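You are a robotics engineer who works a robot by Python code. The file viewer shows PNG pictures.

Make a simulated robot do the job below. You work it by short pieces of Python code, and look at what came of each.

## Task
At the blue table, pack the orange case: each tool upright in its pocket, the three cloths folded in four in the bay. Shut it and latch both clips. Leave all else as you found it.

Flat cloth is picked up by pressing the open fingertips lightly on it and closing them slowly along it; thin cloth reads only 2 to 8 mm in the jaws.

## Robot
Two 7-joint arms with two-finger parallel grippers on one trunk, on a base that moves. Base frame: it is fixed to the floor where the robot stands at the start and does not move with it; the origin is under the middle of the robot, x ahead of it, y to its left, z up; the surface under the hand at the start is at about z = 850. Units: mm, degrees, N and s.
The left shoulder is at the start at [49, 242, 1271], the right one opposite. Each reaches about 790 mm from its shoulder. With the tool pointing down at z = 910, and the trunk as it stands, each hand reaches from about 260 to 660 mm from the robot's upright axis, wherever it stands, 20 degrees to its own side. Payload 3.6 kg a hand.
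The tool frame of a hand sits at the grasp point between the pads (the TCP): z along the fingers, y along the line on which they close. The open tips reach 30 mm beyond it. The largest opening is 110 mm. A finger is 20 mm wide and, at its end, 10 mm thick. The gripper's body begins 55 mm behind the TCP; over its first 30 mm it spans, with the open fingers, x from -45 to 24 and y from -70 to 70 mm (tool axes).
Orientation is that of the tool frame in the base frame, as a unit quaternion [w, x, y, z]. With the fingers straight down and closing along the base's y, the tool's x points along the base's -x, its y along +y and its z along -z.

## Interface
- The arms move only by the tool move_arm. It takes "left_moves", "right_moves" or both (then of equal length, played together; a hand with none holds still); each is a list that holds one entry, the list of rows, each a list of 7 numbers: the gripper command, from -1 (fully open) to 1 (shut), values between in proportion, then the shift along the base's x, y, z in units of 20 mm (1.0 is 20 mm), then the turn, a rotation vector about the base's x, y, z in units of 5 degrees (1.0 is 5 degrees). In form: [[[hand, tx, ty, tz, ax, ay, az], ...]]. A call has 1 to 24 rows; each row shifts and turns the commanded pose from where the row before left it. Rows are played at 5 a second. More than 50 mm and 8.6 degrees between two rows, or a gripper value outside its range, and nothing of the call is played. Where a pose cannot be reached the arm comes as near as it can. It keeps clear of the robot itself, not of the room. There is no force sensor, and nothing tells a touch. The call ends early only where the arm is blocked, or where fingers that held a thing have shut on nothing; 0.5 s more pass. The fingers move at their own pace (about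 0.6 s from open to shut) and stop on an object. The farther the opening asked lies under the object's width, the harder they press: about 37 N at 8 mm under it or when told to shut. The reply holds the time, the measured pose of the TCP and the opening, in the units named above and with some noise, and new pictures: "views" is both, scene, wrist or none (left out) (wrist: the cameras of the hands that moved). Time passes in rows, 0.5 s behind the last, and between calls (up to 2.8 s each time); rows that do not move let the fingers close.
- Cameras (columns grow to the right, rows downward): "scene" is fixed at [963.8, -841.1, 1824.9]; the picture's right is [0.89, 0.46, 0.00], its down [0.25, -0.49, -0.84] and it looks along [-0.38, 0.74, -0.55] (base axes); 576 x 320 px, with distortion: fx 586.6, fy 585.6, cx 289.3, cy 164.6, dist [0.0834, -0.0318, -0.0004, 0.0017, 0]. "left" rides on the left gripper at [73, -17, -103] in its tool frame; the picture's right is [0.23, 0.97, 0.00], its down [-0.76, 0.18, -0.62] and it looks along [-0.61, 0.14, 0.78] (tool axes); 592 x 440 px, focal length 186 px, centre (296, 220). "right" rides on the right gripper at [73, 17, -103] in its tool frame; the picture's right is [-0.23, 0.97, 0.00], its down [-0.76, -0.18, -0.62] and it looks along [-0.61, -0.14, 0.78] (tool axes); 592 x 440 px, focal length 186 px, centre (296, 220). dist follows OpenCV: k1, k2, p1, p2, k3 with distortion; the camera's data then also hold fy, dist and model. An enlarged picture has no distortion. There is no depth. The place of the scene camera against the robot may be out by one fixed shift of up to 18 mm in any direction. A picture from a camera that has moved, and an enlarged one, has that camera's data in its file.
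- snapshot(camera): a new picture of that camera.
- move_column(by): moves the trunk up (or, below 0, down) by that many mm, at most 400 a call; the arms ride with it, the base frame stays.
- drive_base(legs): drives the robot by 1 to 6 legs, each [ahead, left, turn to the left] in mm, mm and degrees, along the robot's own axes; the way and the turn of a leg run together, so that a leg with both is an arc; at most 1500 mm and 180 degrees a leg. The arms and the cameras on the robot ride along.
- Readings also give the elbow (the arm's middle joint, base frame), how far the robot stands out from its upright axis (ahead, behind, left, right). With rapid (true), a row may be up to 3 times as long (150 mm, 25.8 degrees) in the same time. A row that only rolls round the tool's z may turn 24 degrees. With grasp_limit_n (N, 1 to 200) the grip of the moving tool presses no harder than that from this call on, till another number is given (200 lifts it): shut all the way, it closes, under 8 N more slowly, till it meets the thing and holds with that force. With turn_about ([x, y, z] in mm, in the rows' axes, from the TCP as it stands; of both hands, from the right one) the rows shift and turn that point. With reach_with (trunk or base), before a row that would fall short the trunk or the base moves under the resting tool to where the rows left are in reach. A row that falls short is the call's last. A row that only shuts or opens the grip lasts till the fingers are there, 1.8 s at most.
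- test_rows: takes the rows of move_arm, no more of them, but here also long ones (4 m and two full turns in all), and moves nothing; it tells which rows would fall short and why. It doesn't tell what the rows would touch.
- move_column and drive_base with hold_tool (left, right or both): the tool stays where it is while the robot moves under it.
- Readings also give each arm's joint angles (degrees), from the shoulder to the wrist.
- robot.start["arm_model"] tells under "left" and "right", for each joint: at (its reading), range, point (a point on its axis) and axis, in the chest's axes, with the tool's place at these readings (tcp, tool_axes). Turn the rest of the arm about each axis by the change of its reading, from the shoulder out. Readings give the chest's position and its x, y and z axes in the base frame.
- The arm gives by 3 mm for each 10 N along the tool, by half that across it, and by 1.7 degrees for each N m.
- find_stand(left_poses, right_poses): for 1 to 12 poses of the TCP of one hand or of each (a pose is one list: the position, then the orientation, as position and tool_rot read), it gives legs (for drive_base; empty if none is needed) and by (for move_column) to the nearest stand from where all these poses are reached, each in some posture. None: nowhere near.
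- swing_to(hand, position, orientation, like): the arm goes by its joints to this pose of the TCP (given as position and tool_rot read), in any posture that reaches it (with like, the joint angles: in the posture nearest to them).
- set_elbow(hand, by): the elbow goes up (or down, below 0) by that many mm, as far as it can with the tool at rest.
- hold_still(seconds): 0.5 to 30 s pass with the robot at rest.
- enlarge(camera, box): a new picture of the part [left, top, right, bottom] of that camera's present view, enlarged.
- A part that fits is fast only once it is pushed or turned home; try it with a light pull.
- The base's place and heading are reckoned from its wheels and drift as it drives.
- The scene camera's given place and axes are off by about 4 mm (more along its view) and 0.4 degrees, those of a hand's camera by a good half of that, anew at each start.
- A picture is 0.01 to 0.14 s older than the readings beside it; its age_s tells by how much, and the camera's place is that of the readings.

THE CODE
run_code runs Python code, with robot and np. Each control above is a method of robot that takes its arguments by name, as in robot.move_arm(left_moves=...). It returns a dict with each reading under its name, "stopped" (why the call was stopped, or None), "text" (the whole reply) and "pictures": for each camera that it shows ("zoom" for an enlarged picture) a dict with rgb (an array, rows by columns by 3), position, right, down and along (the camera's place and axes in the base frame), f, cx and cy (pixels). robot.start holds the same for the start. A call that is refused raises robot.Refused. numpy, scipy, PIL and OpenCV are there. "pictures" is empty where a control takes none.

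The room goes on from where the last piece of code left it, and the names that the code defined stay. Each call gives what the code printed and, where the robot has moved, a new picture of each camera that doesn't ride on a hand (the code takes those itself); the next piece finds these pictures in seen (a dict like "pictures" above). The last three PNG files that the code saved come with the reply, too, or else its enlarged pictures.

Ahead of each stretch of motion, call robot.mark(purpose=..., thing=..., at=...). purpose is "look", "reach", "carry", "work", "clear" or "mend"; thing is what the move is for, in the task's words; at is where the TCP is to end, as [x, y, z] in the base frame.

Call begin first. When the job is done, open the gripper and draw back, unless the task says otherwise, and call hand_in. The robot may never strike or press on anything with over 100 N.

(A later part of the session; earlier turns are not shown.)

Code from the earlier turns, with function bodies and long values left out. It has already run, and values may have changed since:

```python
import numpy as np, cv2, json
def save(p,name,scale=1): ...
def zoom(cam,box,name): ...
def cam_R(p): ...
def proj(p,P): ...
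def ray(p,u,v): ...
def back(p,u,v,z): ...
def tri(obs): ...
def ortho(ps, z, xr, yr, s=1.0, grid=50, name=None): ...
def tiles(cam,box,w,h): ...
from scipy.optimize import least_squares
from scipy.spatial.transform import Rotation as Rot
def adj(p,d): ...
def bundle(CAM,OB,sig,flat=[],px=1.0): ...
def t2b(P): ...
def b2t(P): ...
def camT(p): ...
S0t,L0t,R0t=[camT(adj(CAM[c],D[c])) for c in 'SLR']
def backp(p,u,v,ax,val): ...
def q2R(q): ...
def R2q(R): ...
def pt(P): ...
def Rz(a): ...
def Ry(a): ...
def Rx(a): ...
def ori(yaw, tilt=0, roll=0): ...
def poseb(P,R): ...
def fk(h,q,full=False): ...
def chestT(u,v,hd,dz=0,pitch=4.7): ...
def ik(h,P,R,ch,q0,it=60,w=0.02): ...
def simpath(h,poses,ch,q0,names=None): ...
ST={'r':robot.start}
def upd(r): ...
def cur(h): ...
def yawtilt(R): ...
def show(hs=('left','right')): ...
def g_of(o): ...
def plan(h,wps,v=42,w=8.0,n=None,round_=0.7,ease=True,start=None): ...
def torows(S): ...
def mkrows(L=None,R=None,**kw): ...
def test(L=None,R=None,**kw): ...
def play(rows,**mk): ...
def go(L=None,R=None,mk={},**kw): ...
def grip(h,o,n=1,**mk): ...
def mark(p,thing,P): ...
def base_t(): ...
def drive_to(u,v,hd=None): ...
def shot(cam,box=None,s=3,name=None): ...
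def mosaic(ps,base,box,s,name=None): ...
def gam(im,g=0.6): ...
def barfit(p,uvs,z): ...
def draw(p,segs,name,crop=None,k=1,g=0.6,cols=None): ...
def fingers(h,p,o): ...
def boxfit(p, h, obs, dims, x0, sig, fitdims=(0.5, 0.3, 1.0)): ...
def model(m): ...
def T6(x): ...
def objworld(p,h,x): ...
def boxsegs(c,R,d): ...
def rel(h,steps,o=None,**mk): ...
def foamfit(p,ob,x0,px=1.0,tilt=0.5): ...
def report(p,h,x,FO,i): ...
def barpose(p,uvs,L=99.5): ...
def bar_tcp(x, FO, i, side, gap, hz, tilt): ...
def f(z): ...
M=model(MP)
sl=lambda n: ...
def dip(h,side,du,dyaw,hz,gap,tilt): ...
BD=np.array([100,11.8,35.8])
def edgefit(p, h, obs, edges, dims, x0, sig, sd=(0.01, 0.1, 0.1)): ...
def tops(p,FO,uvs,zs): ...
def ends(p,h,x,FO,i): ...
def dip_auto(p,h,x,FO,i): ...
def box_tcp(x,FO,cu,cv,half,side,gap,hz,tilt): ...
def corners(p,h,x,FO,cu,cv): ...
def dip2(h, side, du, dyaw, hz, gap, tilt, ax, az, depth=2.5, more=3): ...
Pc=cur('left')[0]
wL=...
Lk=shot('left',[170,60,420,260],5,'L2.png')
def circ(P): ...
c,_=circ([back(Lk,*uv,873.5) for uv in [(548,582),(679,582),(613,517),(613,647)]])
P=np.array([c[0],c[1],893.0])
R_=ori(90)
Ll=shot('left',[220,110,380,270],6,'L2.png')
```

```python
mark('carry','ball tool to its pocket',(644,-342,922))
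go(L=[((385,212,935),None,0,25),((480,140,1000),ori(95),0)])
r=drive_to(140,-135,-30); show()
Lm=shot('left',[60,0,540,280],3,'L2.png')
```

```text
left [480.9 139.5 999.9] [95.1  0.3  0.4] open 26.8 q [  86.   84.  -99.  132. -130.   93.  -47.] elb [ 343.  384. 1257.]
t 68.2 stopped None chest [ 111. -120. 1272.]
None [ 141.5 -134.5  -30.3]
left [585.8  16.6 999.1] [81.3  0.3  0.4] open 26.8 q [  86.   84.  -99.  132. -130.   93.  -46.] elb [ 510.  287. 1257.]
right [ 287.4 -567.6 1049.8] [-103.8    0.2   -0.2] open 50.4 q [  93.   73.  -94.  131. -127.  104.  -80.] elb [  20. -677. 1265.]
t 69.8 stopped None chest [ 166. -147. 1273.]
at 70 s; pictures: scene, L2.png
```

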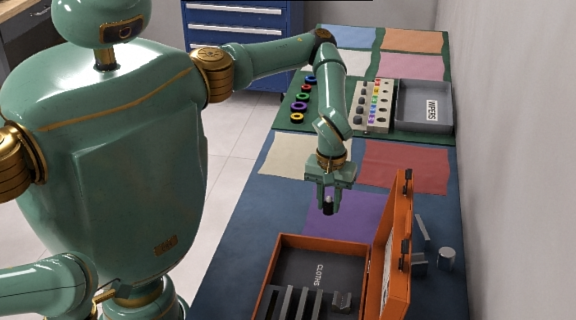

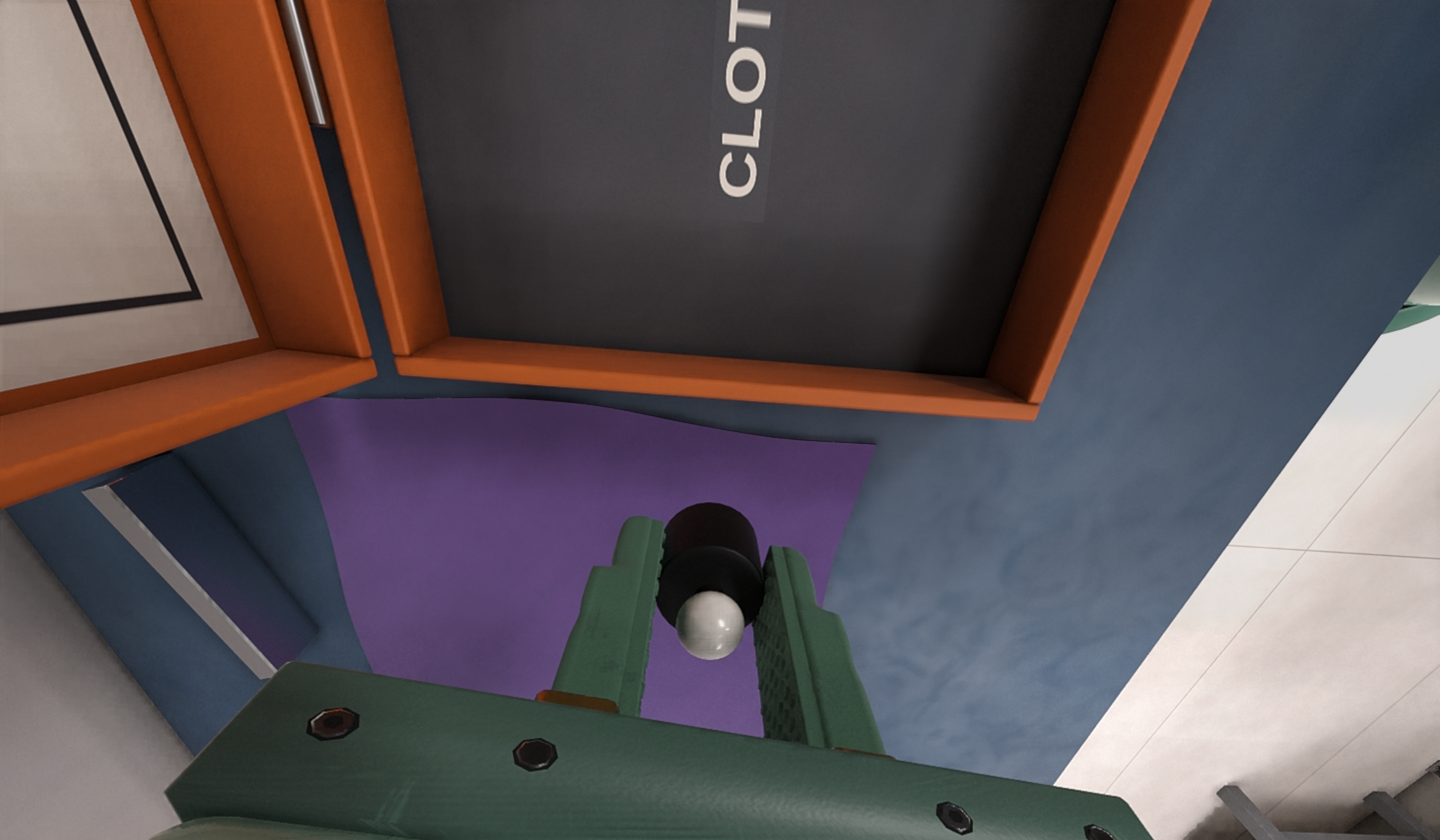

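```python
a=back(Lm,1037,419,897); b=back(Lm,395,374,897); print(a,b,np.linalg.norm(a-b),np.degrees(np.arctan2(*(b-a)[1::-1])))
print('purple nr',back(Lm,877,444,852),'D',[back(Lm,*uv,888).round(1) for uv in [(82,491),(105,485),(263,678),(277,670)]])
yaw=np.degrees(np.arctan2(*(b-a)[1::-1]))
FO2=np.r_[((a+b)/2+Rz(yaw)@np.array([495.4-572.6,-239.2+5,0]))[:2],891.7,-0.3,0.2,yaw]; print(FO2)
def cylfit(p,h,top,bot,r0,H0,x0,sig,extra=[]):
    # top/bot: pixels on the top/bottom rims; x=(cx,cy,zbottom,rx,ry,r,H) in the tool frame
    Pt,Rt=p['tcp'][h]
    def f(x):
        Ro=Rt@Rot.from_rotvec(np.radians([x[3],x[4],0])).as_matrix(); c=Pt+Rt@x[:3]; o=(p['position']-c)@Ro; r=[]
        for pts,z in ((top,-x[6]),(bot,0)):
            for uv in pts:
                d=ray(p,*uv)@Ro; X=o+d*(z-o[2])/d[2]; r.append((np.hypot(X[0],X[1])-x[5])/0.15)
        for hh,u,v in extra: r+=list((proj(p,c+Ro@np.array([0,0,-hh]))[0]-(u,v))/2)
        return np.array(r+list((x-np.r_[x0,r0,H0])/sig))
    s=least_squares(f,np.r_[x0,r0,H0]); print('cyl',s.x.round(2),np.abs(s.fun).max().round(1)); return s.x
xb=cylfit(Ll,'left',[(460,430),(400,452),(530,457),(356,555),(390,597),(530,596)],[(458,344),(400,363),(520,368),(545,393)],13.95,22,np.array([0,0,41.3,0,0.]),np.array([3,3,1,.4,.4,.1,.7]),[(38.5,460,590)])
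def cyl_tcp(x,FO,cu,cv,rad,yaw,gap,hz,tilt):
    t,R=T6(FO); Ro=R@ori(yaw,tilt); dirn=R@ori(yaw)[:,0]
    low=t+R@np.array([cu,cv,hz])+dirn*(rad-gap); c=low-Ro@np.array([x[5],0,0])
    Rt=Ro@Rot.from_rotvec(np.radians([x[3],x[4],0])).as_matrix().T
    return c-Rt@x[:3],Rt
P,R_=cyl_tcp(xb,FO2,144.4,-98.9,14.6,90,1.5,10,0); print(P,yawtilt(R_))
wL=[((610,-200,1000),ori(88),0),((P[0],P[1],990),R_,0,35),(P,None,0,16)]
test(L=wL)
```

```text
[472.57000569 -10.8905151  897.        ] [691.93227828  -8.75614876 897.        ] 219.3726559010624 0.5574628796395222
purple nr [511.54538408  14.96388494 852.        ] D [array([830.4,  45.4, 888. ]), array([819.9,  42.2, 888. ]), array([800.6, 140.4, 888. ]), array([791.4, 134.5, 888. ])]
[ 5.07333424e+02 -2.44763357e+02  8.91700000e+02 -3.00000000e-01
  2.00000000e-01  5.57462880e-01]
cyl [ 0.31  0.16 42.79  0.39  0.4  13.78 25.01] 4.3
[ 653.31531986 -341.27697699  944.48908792] [90.6  0.1  0.6]
15 rows: every row is in reach
at 70 s; pictures: scene
```

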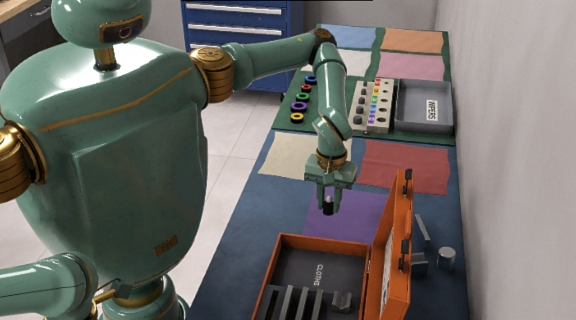

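```python
P,R_=cyl_tcp(xb,FO2,144.4,-98.9,14.6,112,1.2,8,6); print(P,yawtilt(R_))
wL=[((610,-200,1000),ori(98),0),((P[0]-3,P[1],990),R_,0,35),(P,None,0,16)]
go(L=wL)
Ln=shot('left',[170,60,470,270],5,'L2.png')
```

```text
[ 654.87802514 -345.64298688  943.71418404] [112.5   6.2   0.7]
left [ 654.  -344.8  943.7] [112.5   6.2   0.6] open 26.8 q [  82.    6.  -94.   51. -127.  101.  -23.] elb [ 567.  -97. 1198.]
t 73.6 stopped None chest [ 165. -147. 1273.]
at 74 s; pictures: scene, L2.png
```

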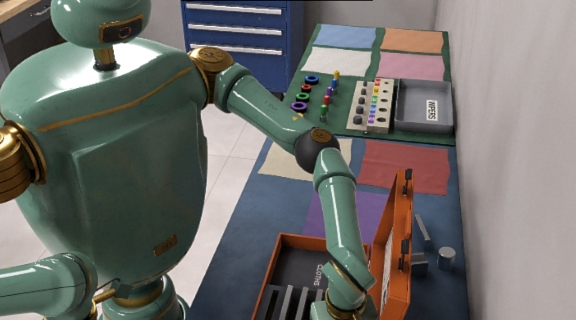

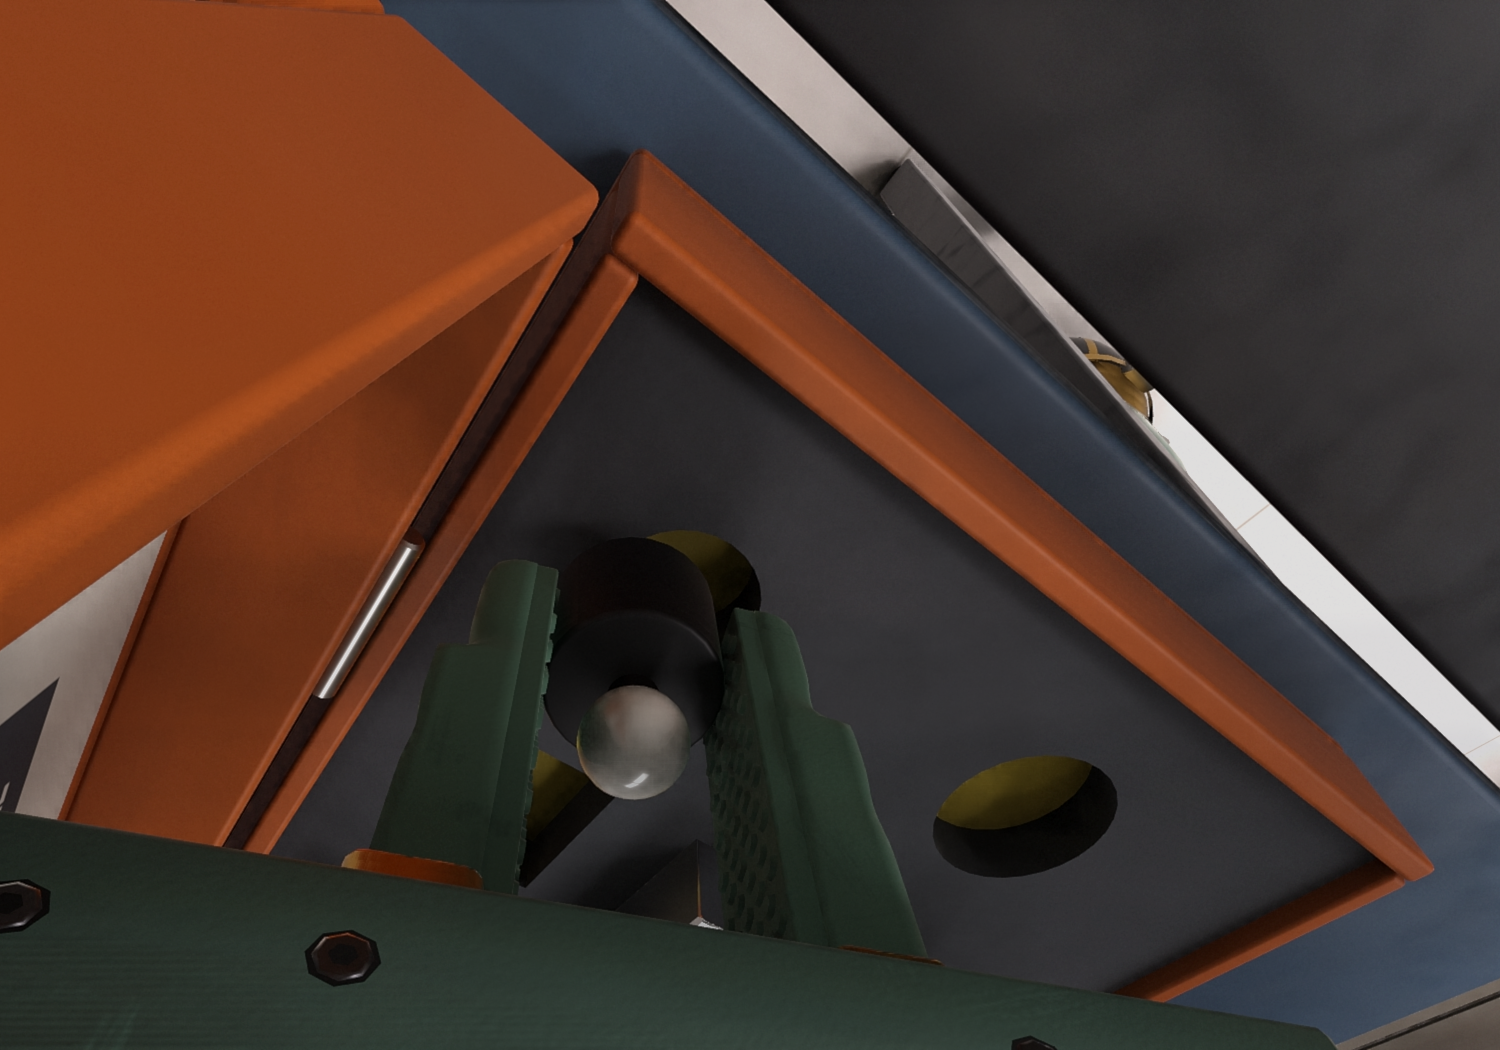

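```python
from scipy.ndimage import map_coordinates
def refine_circle(p,c,r,z,arcs=None,rng=1.5):
    # strongest colour step along each radius
    im=cv2.GaussianBlur(p['rgb'].astype(np.float32),(0,0),0.8); pts=[]
    for a in np.radians(np.arange(0,360,6)):
        if arcs is not None and not any((np.degrees(a)-lo)%360<=(hi-lo) for lo,hi in arcs): continue
        rr=r+np.linspace(-rng,rng,61); P=np.c_[c[0]+rr*np.cos(a),c[1]+rr*np.sin(a),np.full(61,z)]
        uv=proj(p,P)[0]-0.5; v=np.stack([map_coordinates(im[...,k],[uv[:,1],uv[:,0]],order=1) for k in range(3)],1)
        g=np.linalg.norm(v[4:]-v[:-4],axis=1); pts.append(P[np.argmax(g)+2])
    return np.array(pts)
for z in (890,891.7,893.5):
    cs,rs=circ([back(Ln,*uv,z) for uv in [(648,537),(683,530),(720,539),(748,562),(761,595)]])
    cl,rl=circ([back(Ln,*uv,z) for uv in [(933,836),(960,789),(1030,758),(1100,768),(1117,802),(1080,852),(1003,877),(950,864)]])
    pts=refine_circle(Ln,cl,rl,z); cl,rl=circ(pts)
    d=cs-np.array(Ln['position'][:2]); a0=np.degrees(np.arctan2(*(back(Ln,648,537,z)[:2]-cs)[::-1]));a1=np.degrees(np.arctan2(*(back(Ln,761,595,z)[:2]-cs)[::-1]))
    pts=refine_circle(Ln,cs,rs,z,[(a1%360+3,a1%360+(a0-a1)%360-5)],1.0)
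    cs2=least_squares(lambda c:np.linalg.norm(pts[:,:2]-c,axis=1)-14.65,cs,loss='soft_l1',f_scale=0.1).x
    print(z,cs.round(2),round(rs,2),cs2.round(2),circ(pts)[1].round(2),cl.round(2),round(rl,2),np.linalg.norm(cs2-cl).round(2), len(pts))
xb=cylfit(Ln,'left',[(634,610),(584,626),(690,630),(547,712),(576,746),(692,748)],[(632,537),(585,552),(684,556),(705,578)],13.9,24.5,xb[:5],np.array([3,3,1,.4,.4,.05,.7]))
def cylworld(p,h,x):
    Pt,Rt=p['tcp'][h]; return Pt+Rt@x[:3], Rt@Rot.from_rotvec(np.radians([x[3],x[4],0])).as_matrix()
c,Ro=cylworld(Ln,'left',xb); print(c, c+Ro[:,0]*xb[5])
def ring(c,R,r,z=0): return [c+R@np.array([r*np.cos(a),r*np.sin(a),z]) for a in np.linspace(0,2*np.pi,50)]
draw(Ln,[ring(c,Ro,xb[5]),ring(c,Ro,xb[5],-xb[6]),ring(np.r_[cs2,893.5],np.eye(3),14.65)],'L2.png',[500,500,820,820],3,0.4)
```

```text
890 [ 642.02 -341.88] 15.0 [ 642.02 -342.35] 14.8 [ 544.53 -342.73] 19.82 97.5 16
891.7 [ 642.72 -342.72] 14.83 [ 642.71 -343.  ] 14.63 [ 546.34 -343.57] 19.59 96.37 16
893.5 [ 643.46 -343.62] 14.65 [ 643.44 -343.69] 14.45 [ 548.28 -344.45] 19.35 95.17 16
cyl [-1.000e-02  3.400e-01  4.393e+01  5.500e-01  9.000e-01  1.386e+01
  2.513e+01] 2.2
[ 651.4949528  -340.69132431  900.03935155] [ 656.77373704 -353.44288829  898.75648826]
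at 74 s; pictures: L2.png
```

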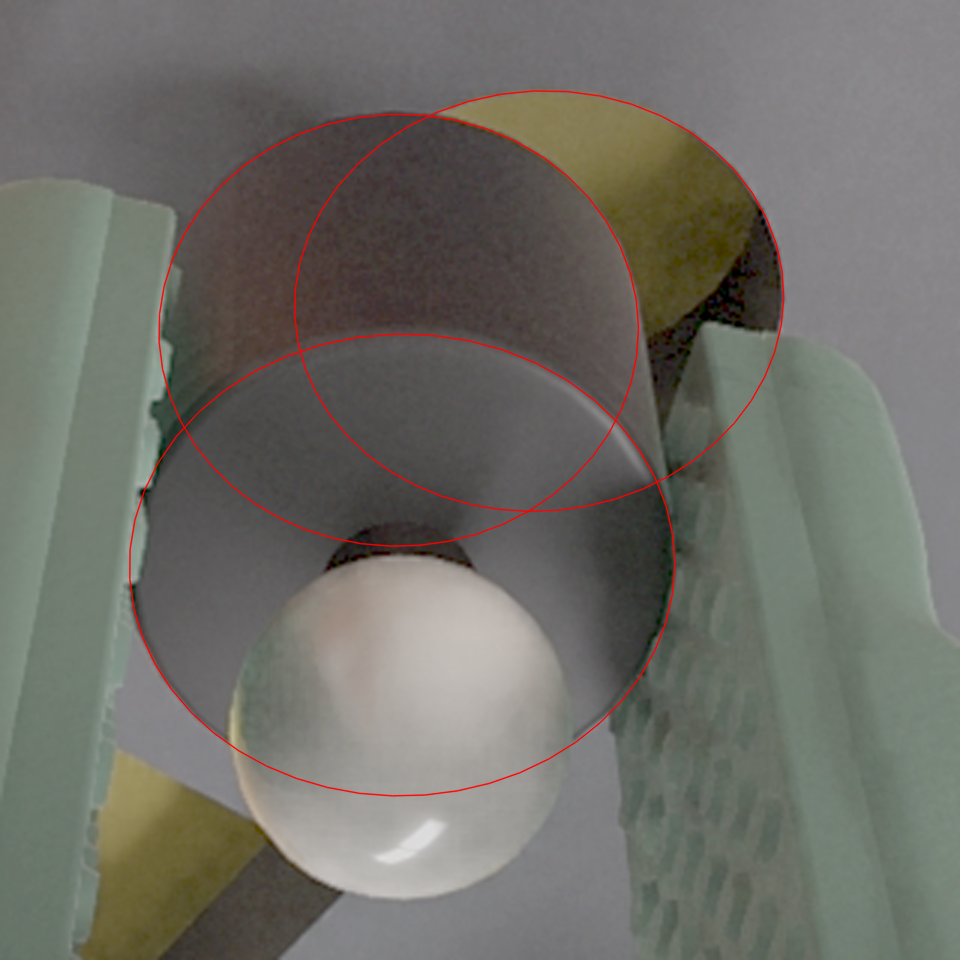

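```python
rel('left',[(-4.5,-0.9,-1.5),(-3.2,-0.6,-1.8),(-1.2,-0.3,-1.5)])
Lo=shot('left',[240,140,360,260],6)
Pt,Rt=Lo['tcp']['left']
c,Ro=cylworld(Lo,'left',xb); print(c, c+Ro[:,0]*xb[5])
draw(Lo,[ring(c,Ro,xb[5]),ring(np.array([642.85,-343.1,892.2]),np.eye(3),14.6)],'L2.png',[150,100,550,500],2.5,0.4,cols=[(255,0,0),(0,255,0)])
draw(Lo,[],'L.png',[150,100,550,500],2.5,0.4)
```

```text
left [ 644.4 -347.   939.2] [112.5   6.3   0.5] open 26.8 q [  81.    6.  -94.   53. -127.  101.  -21.] elb [ 567.  -97. 1195.]
t 74.5 stopped None chest [ 165. -148. 1273.]
[ 641.95965553 -342.8529134   895.54217069] [ 647.23885469 -355.60309708  894.24735121]
at 75 s; pictures: scene, L2.png, L.png
```

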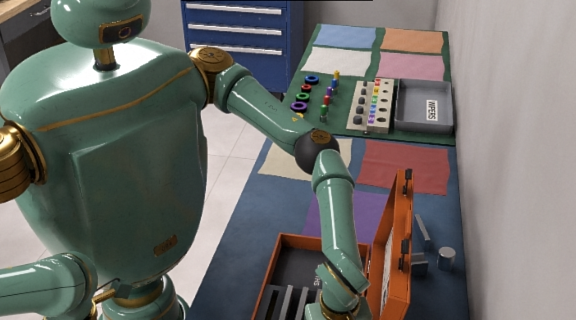

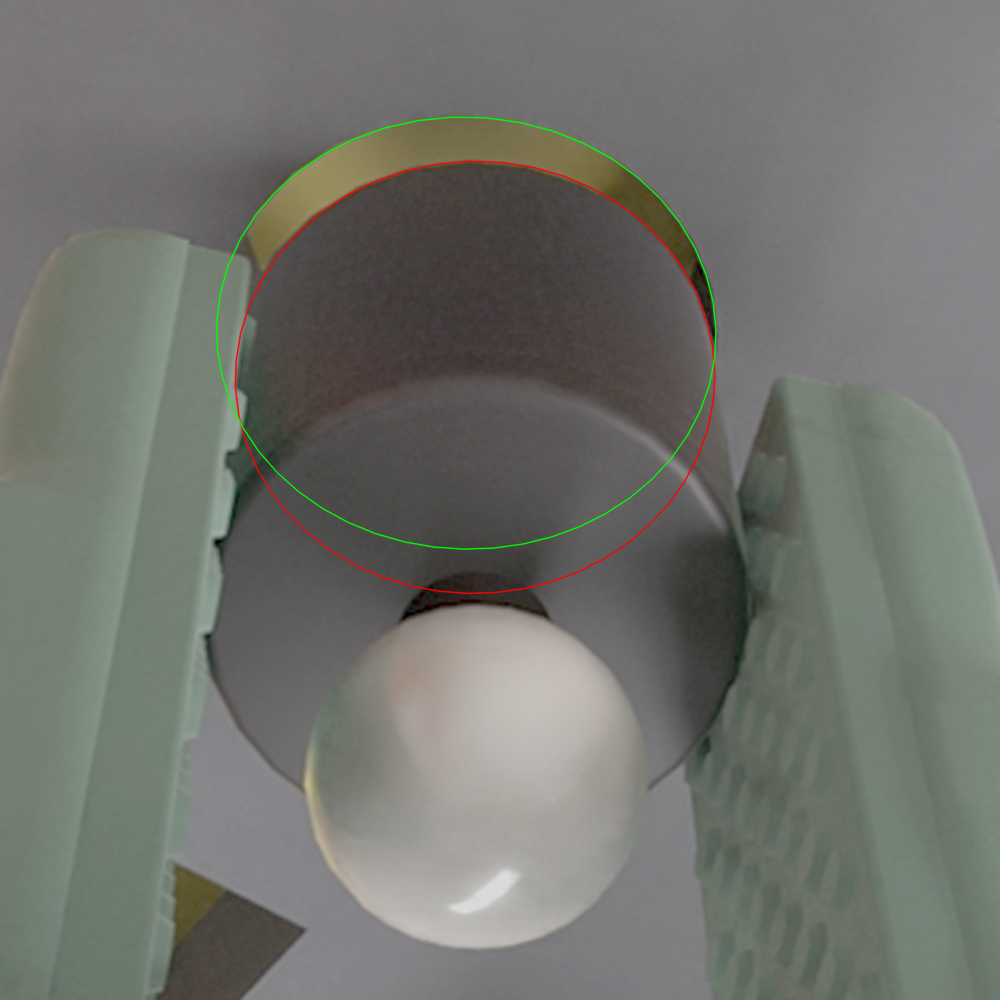

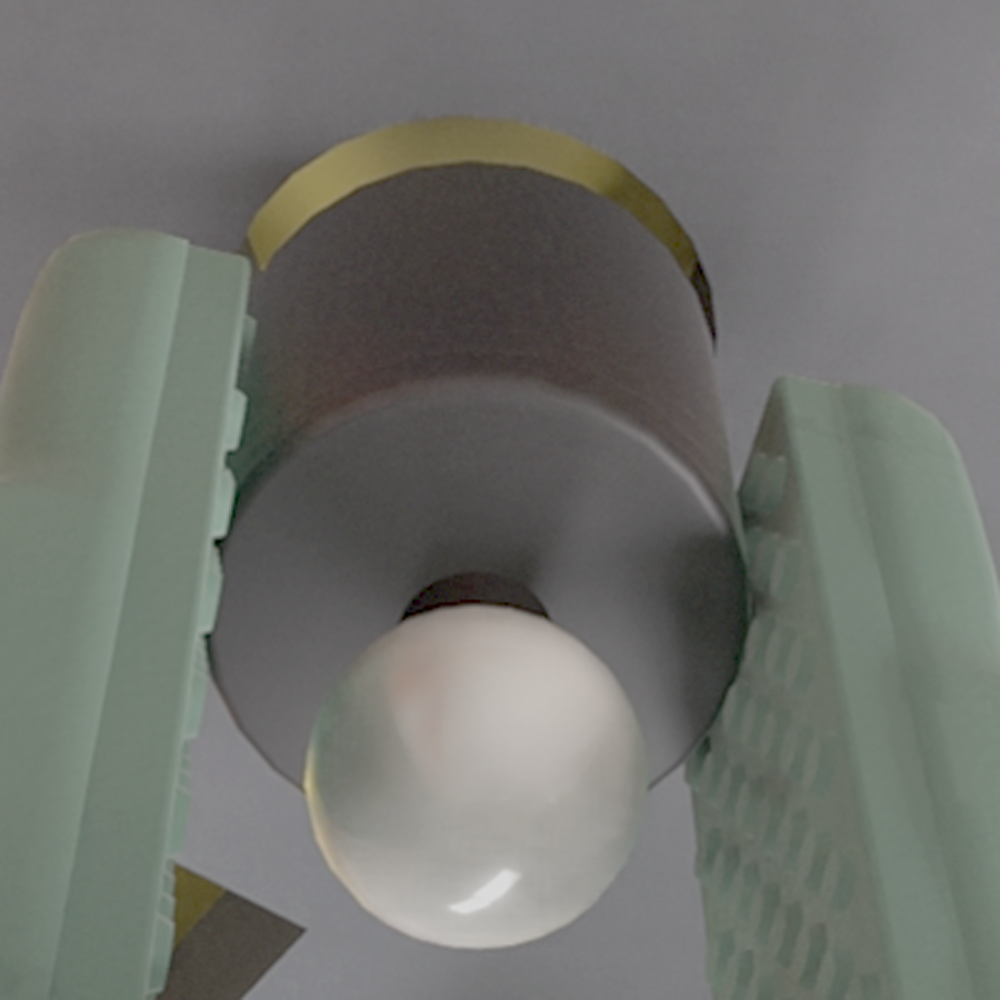

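```python
def dip3(h,d,lat,dyaw,hz,gap,tilt,ax,az,depth=2.5,more=3):
    d=np.array([d[0],d[1],0.]);d/=np.linalg.norm(d); Z=np.array([0,0,1.]); k=np.cross(d,Z); z3=np.zeros(3)
    st=[np.r_[np.r_[lat,0]-Z*hz*0.4,0,0,dyaw],np.r_[-Z*hz*0.6,z3],np.r_[-Z*depth,z3],np.r_[d*gap*0.6,z3],np.r_[d*gap*0.4,z3]]
    f=lambda a:np.array([-ax*np.cos(a)+az*np.sin(a),az*np.cos(a)+ax*np.sin(a)])
    A=np.radians(np.linspace(tilt,0,4))
    for i in range(3):
        e=f(A[i+1])-f(A[i]); st.append(np.r_[d*(e[0]-0.1)+Z*(e[1]-0.4),k*tilt/3])
    st.append(np.r_[-Z*more,z3])
    return rel(h,st)
dip3('left',(0.383,-0.924),(0.64,0.27),0,2.0,1.2,5.4,13.9,44,depth=1.6,more=3.5)
Lo=shot('left',[240,140,360,260],6); draw(Lo,[],'L.png',[100,50,600,550],2,0.4)
```

```text
left [ 644.5 -343.4  930.3] [112.5   0.9   0.7] open 26.8 q [  79.   11.  -92.   61. -129.   95.  -15.] elb [ 577.  -72. 1184.]
t 76.7 stopped None chest [ 165. -148. 1273.]
at 77 s; pictures: scene, L.png
```

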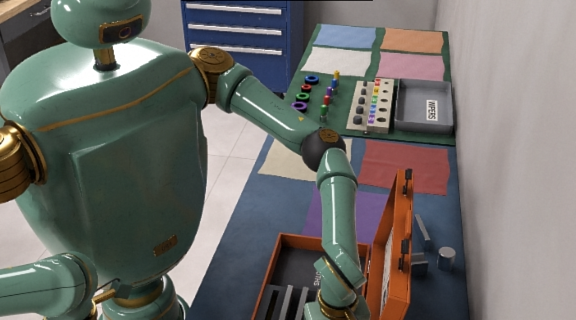

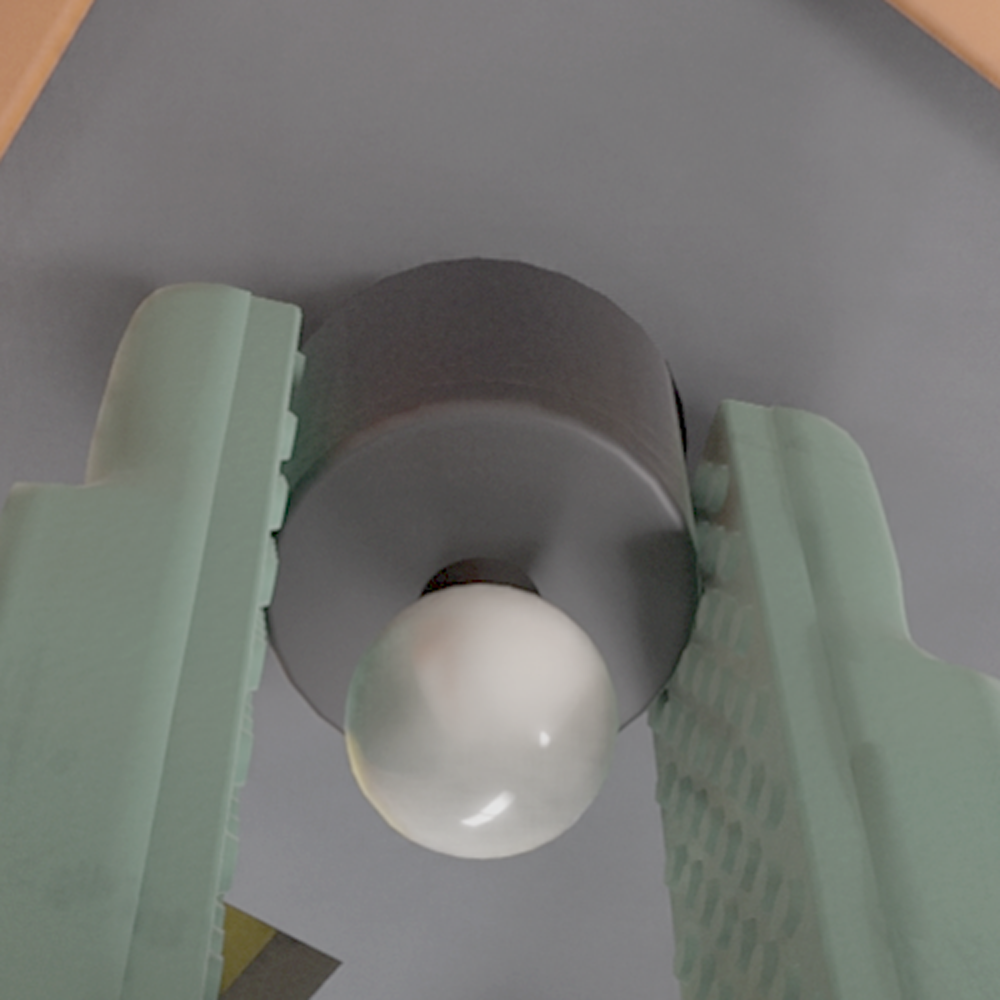

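```python
r=rel('left',[(0,0.1,-3),(0,0.1,-2.5),(0,0,-1.6)])
assert cur('left')[0][2]<925.5
mark('clear','ball tool',(643,-343,985))
rel('left',[(0,0,0,0,0,0,35),(0,0,0,0,0,0,35),(0,0,0,0,0,0,35)])
Pc=cur('left')[0]
wL=[((Pc[0],Pc[1],985),None,35,25),((590,-200,1010),ori(100),35),((600,110,1010),ori(100),35),((740,150,1000),ori(104),35),((811,91,975),ori(106),35,30)]
test(L=wL)
ch=chestT(*base_t()); simpath('left',[(w_[0],w_[1] if w_[1] is not None else ori(112)) for w_ in wL],ch,ST['r']['left_joint angles'])
```

```text
left [ 644.3 -343.2  924.8] [112.6   0.9   0.6] open 26.8 q [  78.   10.  -92.   60. -129.   94.  -15.] elb [ 576.  -73. 1182.]
t 77.5 stopped None chest [ 165. -147. 1273.]
left [ 644.3 -343.8  924.8] [112.6   0.8   0.5] open 35.2 q [  78.   10.  -92.   60. -129.   94.  -15.] elb [ 575.  -73. 1182.]
t 78.5 stopped None chest [ 165. -147. 1273.]
23 rows: every row is in reach
l 0 [  91.   14. -103.   69. -115.   90.   -9.] err 0 0 worst 0 elb [ 596.  -67. 1245.] reach 528
l 1 [  98.   41. -108.  112. -119.   89.   -4.] err 0 0 worst 0 elb [ 618.   78. 1277.] reach 385
l 2 [  86.  102.  -97.  130. -126.   91.  -48.] err 0 0 worst 0 elb [ 434.  336. 1272.] reach 308
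l 3 [  73.   87.  -82.   94. -119.   91.  -66.] err 0 0 worst 0 elb [ 499.  296. 1258.] reach 453
l 4 [  78.   69.  -86.   73. -120.   92.  -67.] err 0 0 worst 0 elb [ 563.  225. 1231.] reach 518
at 79 s; pictures: scene
```

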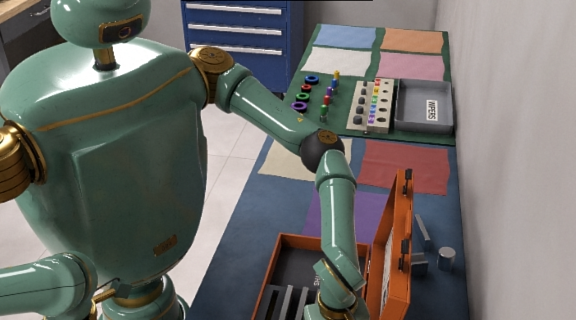

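```python
mark('reach','fourth parallel (tool)',(811,91,903))
go(L=wL)
Lp=shot('left',[130,0,520,260],3.7,'L2.png')
```

```text
left [810.3  91.7 973.4] [ 1.057e+02 -1.000e-01  4.000e-01] open 34.8 q [  84.   68.  -96.   72. -114.   88.  -66.] elb [ 564.  222. 1242.]
t 83.6 stopped None chest [ 165. -147. 1272.]
at 84 s; pictures: scene, L2.png
```

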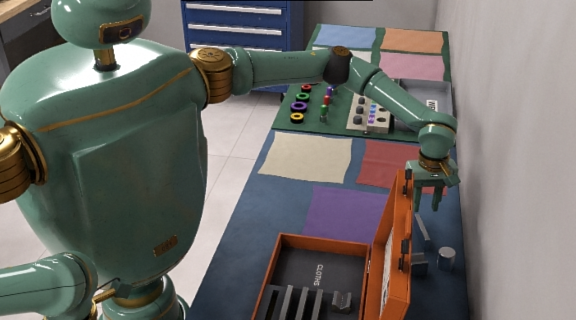

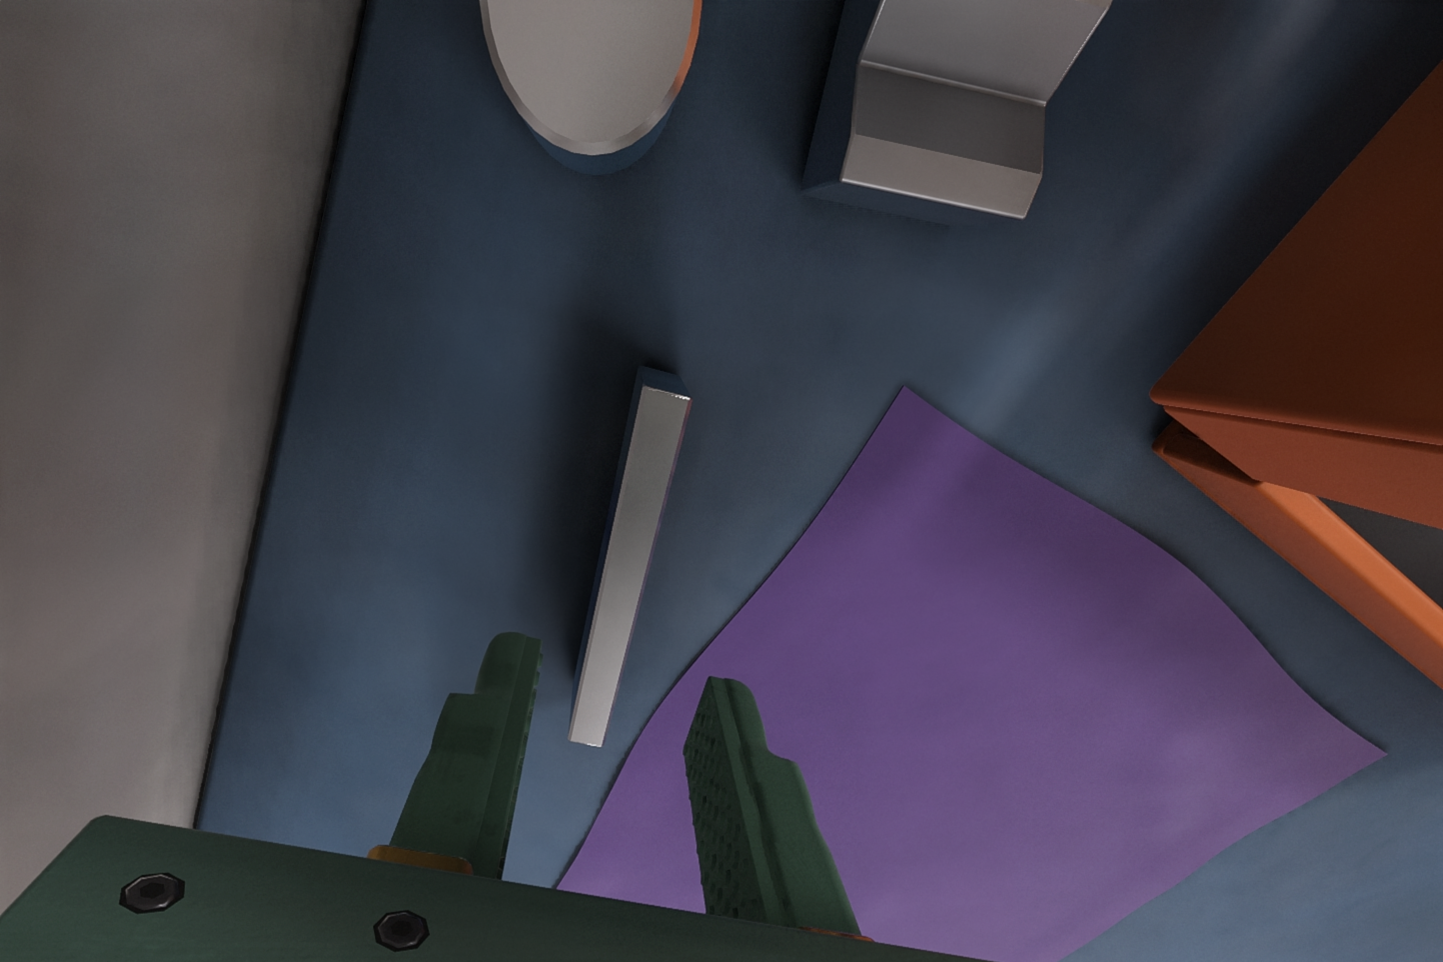

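```python
c,y=barpose(Lp,[(643,386),(692,398),(602,746),(568,741)],100); y=y%360
zt=c[2]-36
v2a,v2b=back(Lp,841,180,c[2]),back(Lp,1026,218,c[2]); print('V2 edge',v2a,v2b,np.linalg.norm(v2a-v2b),np.degrees(np.arctan2(*(v2a-v2b)[1::-1])))
for z in (894,897,900): print('cyl',z,circ([back(Lp,*uv,z) for uv in [(481,10),(520,118),(592,155),(660,122),(700,20)]]))
print('wall',back(Lp,365,0,zt),back(Lp,200,830,zt),'purple',back(Lp,905,386,zt),back(Lp,1387,754,zt),'lid back low corner',backp(Lp,1152,397,2,894))
R_=ori(y-0.4); P=c.copy(); P[2]=c[2]+15
go(L=[((P[0],P[1],940),R_,32,25),(P,None,28,18)])
grip('left',0)
Lq=shot('left',[170,60,380,260],5,'L2.png')
```

```text
bar [810.5  88.1 887.4] yaw 106.1 w 11.9 11.1
V2 edge [812.83117911  -8.15350265 887.38596402] [775.29852681 -22.14898379 887.38596402] 40.05712771795216 20.4498891737869
cyl 894 (array([867.28678798,  -3.47062612]), np.float64(19.290559712160444))
cyl 897 (array([866.95159135,  -2.97479263]), np.float64(18.97205845110964))
cyl 900 (array([866.61639473,  -2.47895915]), np.float64(18.653557190039596))
wall [914.71266987  12.31710813 851.38596402] [910.13197834 273.56513228 851.38596402] purple [762.58126722   9.56470811 851.38596402] [508.96607767  10.96694003 851.38596402] lid back low corner [727.54089866 -12.7778733  894.        ]
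left [810.6  88.  902.7] [ 1.059e+02 -1.000e-01 -1.000e-01] open 28.0 q [  75.   63.  -95.   65. -110.   78.  -64.] elb [ 572.  202. 1211.]
t 85.3 stopped None chest [ 165. -147. 1272.]
left [810.9  88.  902.5] [ 1.06e+02 -1.00e-01 -1.00e-01] open 11.6 q [  75.   63.  -95.   64. -110.   78.  -64.] elb [ 572.  203. 1210.]
t 86.3 stopped None chest [ 165. -147. 1272.]
at 86 s; pictures: scene, L2.png
```

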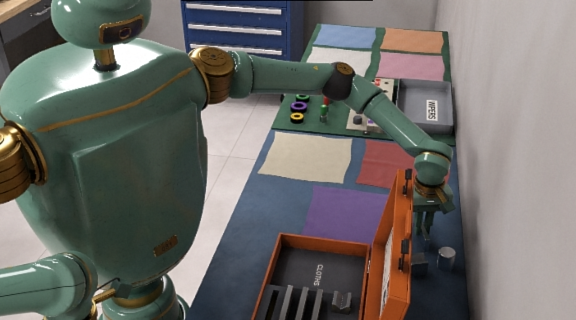

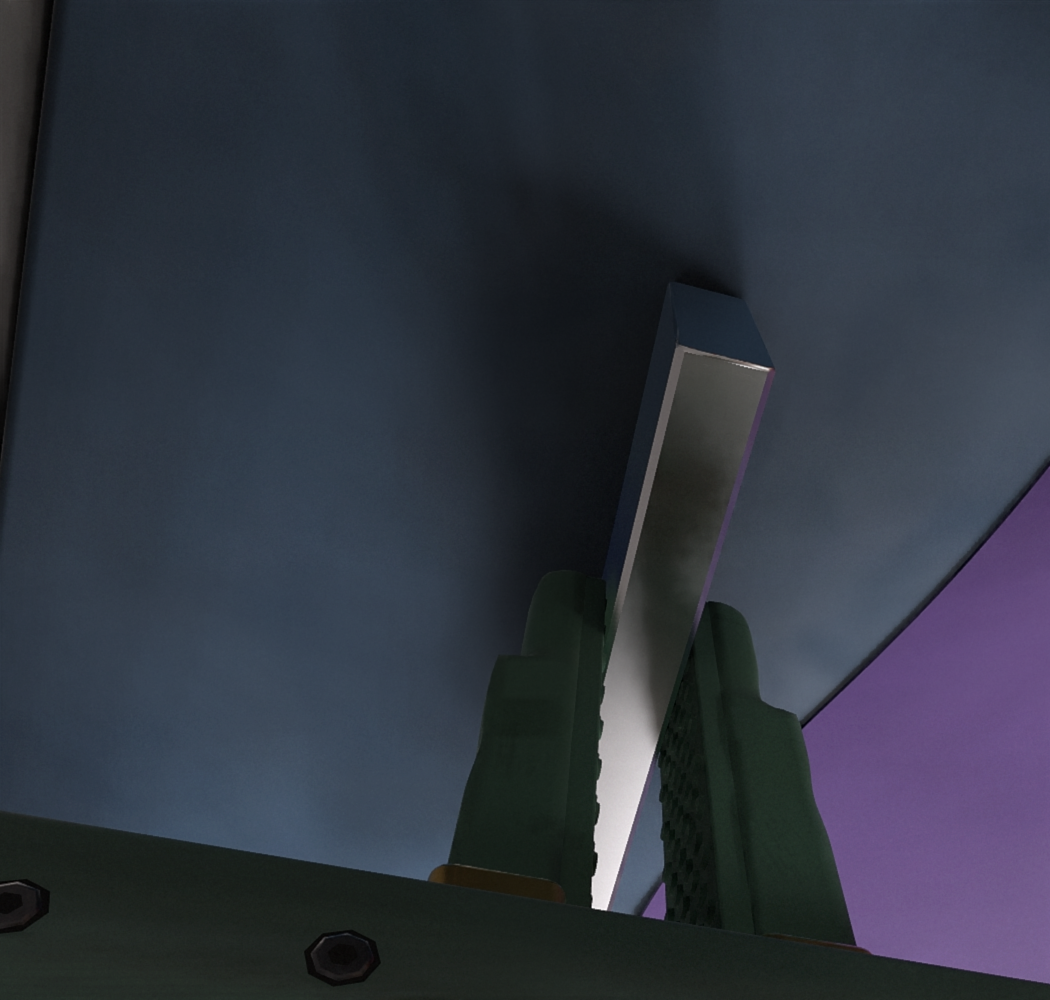

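```python
xD=edgefit(Lq,'left',[(1,-1,-1,677,344),(1,1,-1,776,369),(1,-1,1,669,282),(1,1,1,744,298)],[((1,1,-1),(-1,1,-1),609,908)],BD,np.array([0,0,32.5,0,0.3,0.4]),np.array([3,3,1,.4,.4,.5]))
FO3=np.array([500,-245,891.9,-0.3,0.25,0.5])
P,R_=bar_tcp(xD,FO3,0,-1,2.0,8,3); print(P,yawtilt(R_))
wL=[((806,96,965),None,0,30),((735,150,1000),ori(100),0),((590,90,1010),ori(95),0),((505,-130,1005),ori(92),0),((P[0],P[1],995),R_,0,35),(P,None,0,18)]
test(L=wL)
mark('carry','fourth parallel to its pocket',(P[0],P[1],927))
go(L=wL)
Lr=shot('left',[110,40,420,260],4.5,'L2.png')
```

```text
fit [-2.500e-01 -5.000e-02  3.231e+01  2.400e-01  8.200e-01 -8.000e-02
  1.000e+02  1.177e+01  3.582e+01] res 3.0
[ 500.36631231 -246.54552286  952.63082412] [90.4  3.5  0.5]
22 rows: every row is in reach
left [ 500.9 -247.1  952.4] [90.4  3.3  0.5] open 11.6 q [  80.   26.  -97.  110. -138.  102.   -6.] elb [ 602.    9. 1191.]
t 91.2 stopped None chest [ 165. -147. 1272.]
at 91 s; pictures: scene, L2.png
```

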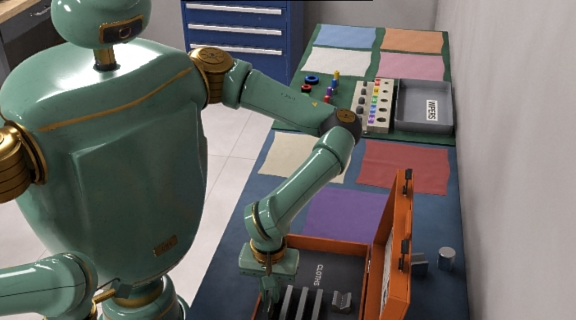

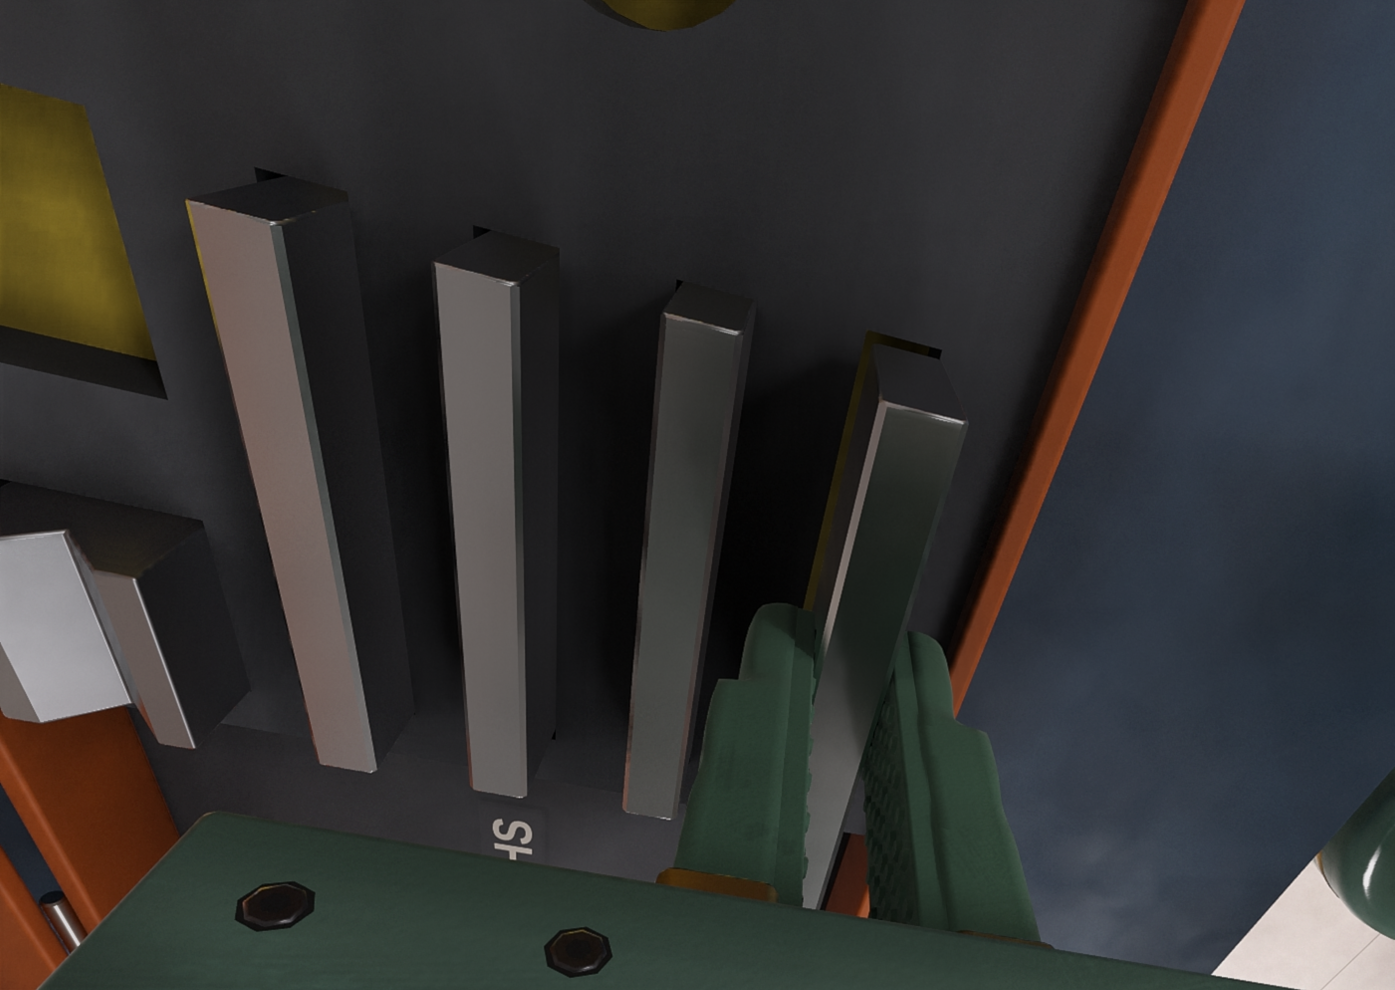

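```python
FO3=foamfit(Lr,dict(q2nr=(86,106),q2nl=(168,400),q1nr=(203,521),s4fr=(254,167),s3fr=(473,225),s2fr=(677,280),s1fr=(867,330),s1nr=(942,350),s3nl=(555,741)),FO3)
xD=edgefit(Lr,'left',[(1,-1,-1,880,399),(1,1,-1,968,421),(1,-1,1,875,344),(1,1,1,942,360)],[((1,1,-1),(-1,1,-1),816,907)],BD,np.r_[xD[:3],0.2,0.6,0.3],np.array([3,3,.5,.4,.4,.4]))
n,f_=ends(Lr,'left',xD,FO3,0)
t,R=T6(FO3);c,Ro=objworld(Lr,'left',xD)
draw(Lr,boxsegs(c,Ro,xD[6:])+[[t+R@M['s1'+k] for k in ('nl','fl','fr','nr','nl')]],'L2.png',[740,290,1040,950],2,0.45,cols=[(255,0,0)]*6+[(0,255,0)])
```

```text
foam [ 5.0045e+02 -2.4366e+02  8.9160e+02  1.6000e-01  4.0000e-01  5.9000e-01] res 2.1
fit [-1.400e-01 -2.500e-01  3.240e+01 -9.000e-02  7.200e-01  1.700e-01
  1.000e+02  1.176e+01  3.580e+01] res 2.1
[[ -0.13 -50.52   8.43]
 [  0.46  49.39  12.74]]
at 91 s; pictures: L2.png
```

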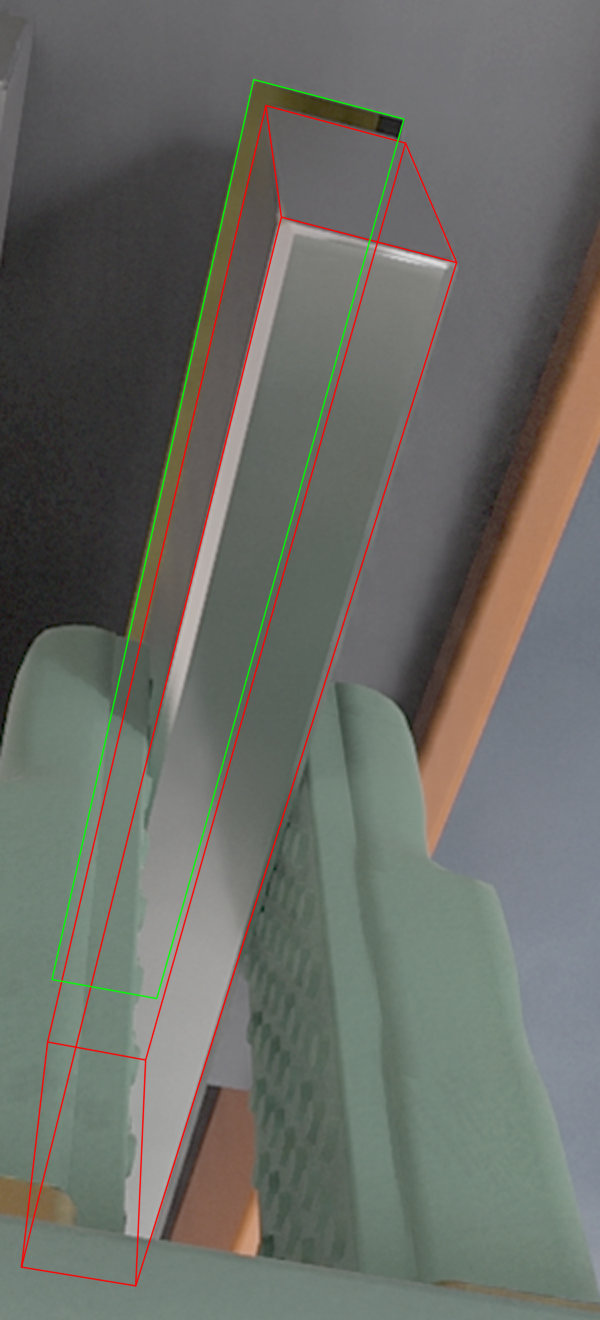

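```python
dip3('left',(0,-1),(-0.1,1.9),0.3,8.4,2.3,2.5,50,50,depth=2.8,more=2.5)
Ls=shot('left',[110,40,420,260],3,'L2.png')
```

```text
left [ 501.3 -245.3  934.9] [90.5  1.4  0.6] open 11.6 q [  77.   28.  -97.  110. -140.   99.   -5.] elb [ 600.   17. 1179.]
t 93.3 stopped None chest [ 165. -147. 1272.]
at 93 s; pictures: scene, L2.png
```

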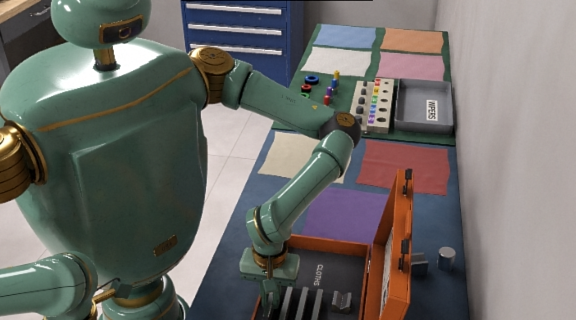

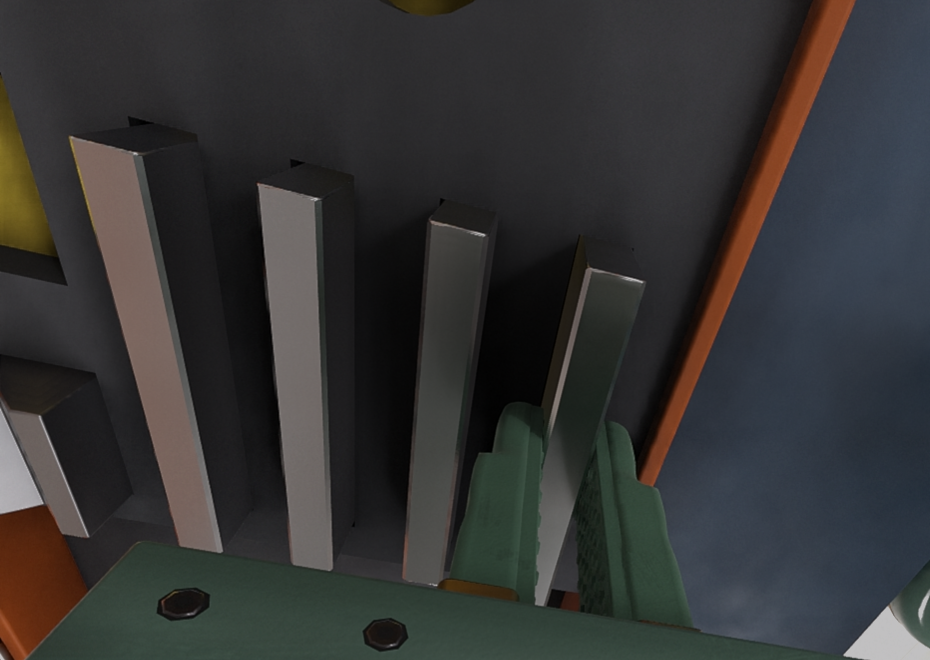

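```python
r=rel('left',[(0,0.2,-3,-0.3,0,0),(0,0.1,-3),(0,0,-2.5)])
assert cur('left')[0][2]<930
mark('clear','fourth parallel',(501,-245,985))
rel('left',[(0,0,1,0,0,0,21),(0,0,0.5,0,0,0,21),(0,0,0,0,0,0,21)])
Pc=cur('left')[0]
Rcy=ori(135,-32)
wL=[((Pc[0],Pc[1],985),None,21,25),((520,-130,1005),ori(100,-5),40),((590,90,1010),ori(118,-18),55),((725,150,1000),Rcy,58),((833,31,962),Rcy,58,30)]
test(L=wL)
mark('reach','cylinder (tool)',(859,5,902))
go(L=wL)
Lt=shot('left',[130,40,520,290],3.7,'L2.png')
```

```text
left [ 501.2 -244.9  926.9] [90.6  0.9  0.4] open 11.6 q [  76.   28.  -98.  110. -141.   98.   -4.] elb [ 599.   19. 1174.]
t 94.1 stopped None chest [ 165. -147. 1272.]
left [ 500.5 -245.4  928.4] [90.4  0.9  0.4] open 21.6 q [  76.   28.  -98.  110. -140.   98.   -4.] elb [ 599.   19. 1174.]
t 94.7 stopped None chest [ 165. -147. 1272.]
22 rows: every row is in reach
left [833.1  31.8 961.5] [135.3 -31.8   0.2] open 56.0 q [ 77.  74. -96.  84. -99.  41. -18.] elb [ 541.  252. 1236.]
t 99.6 stopped None chest [ 165. -147. 1274.]
at 100 s; pictures: scene, L2.png
```

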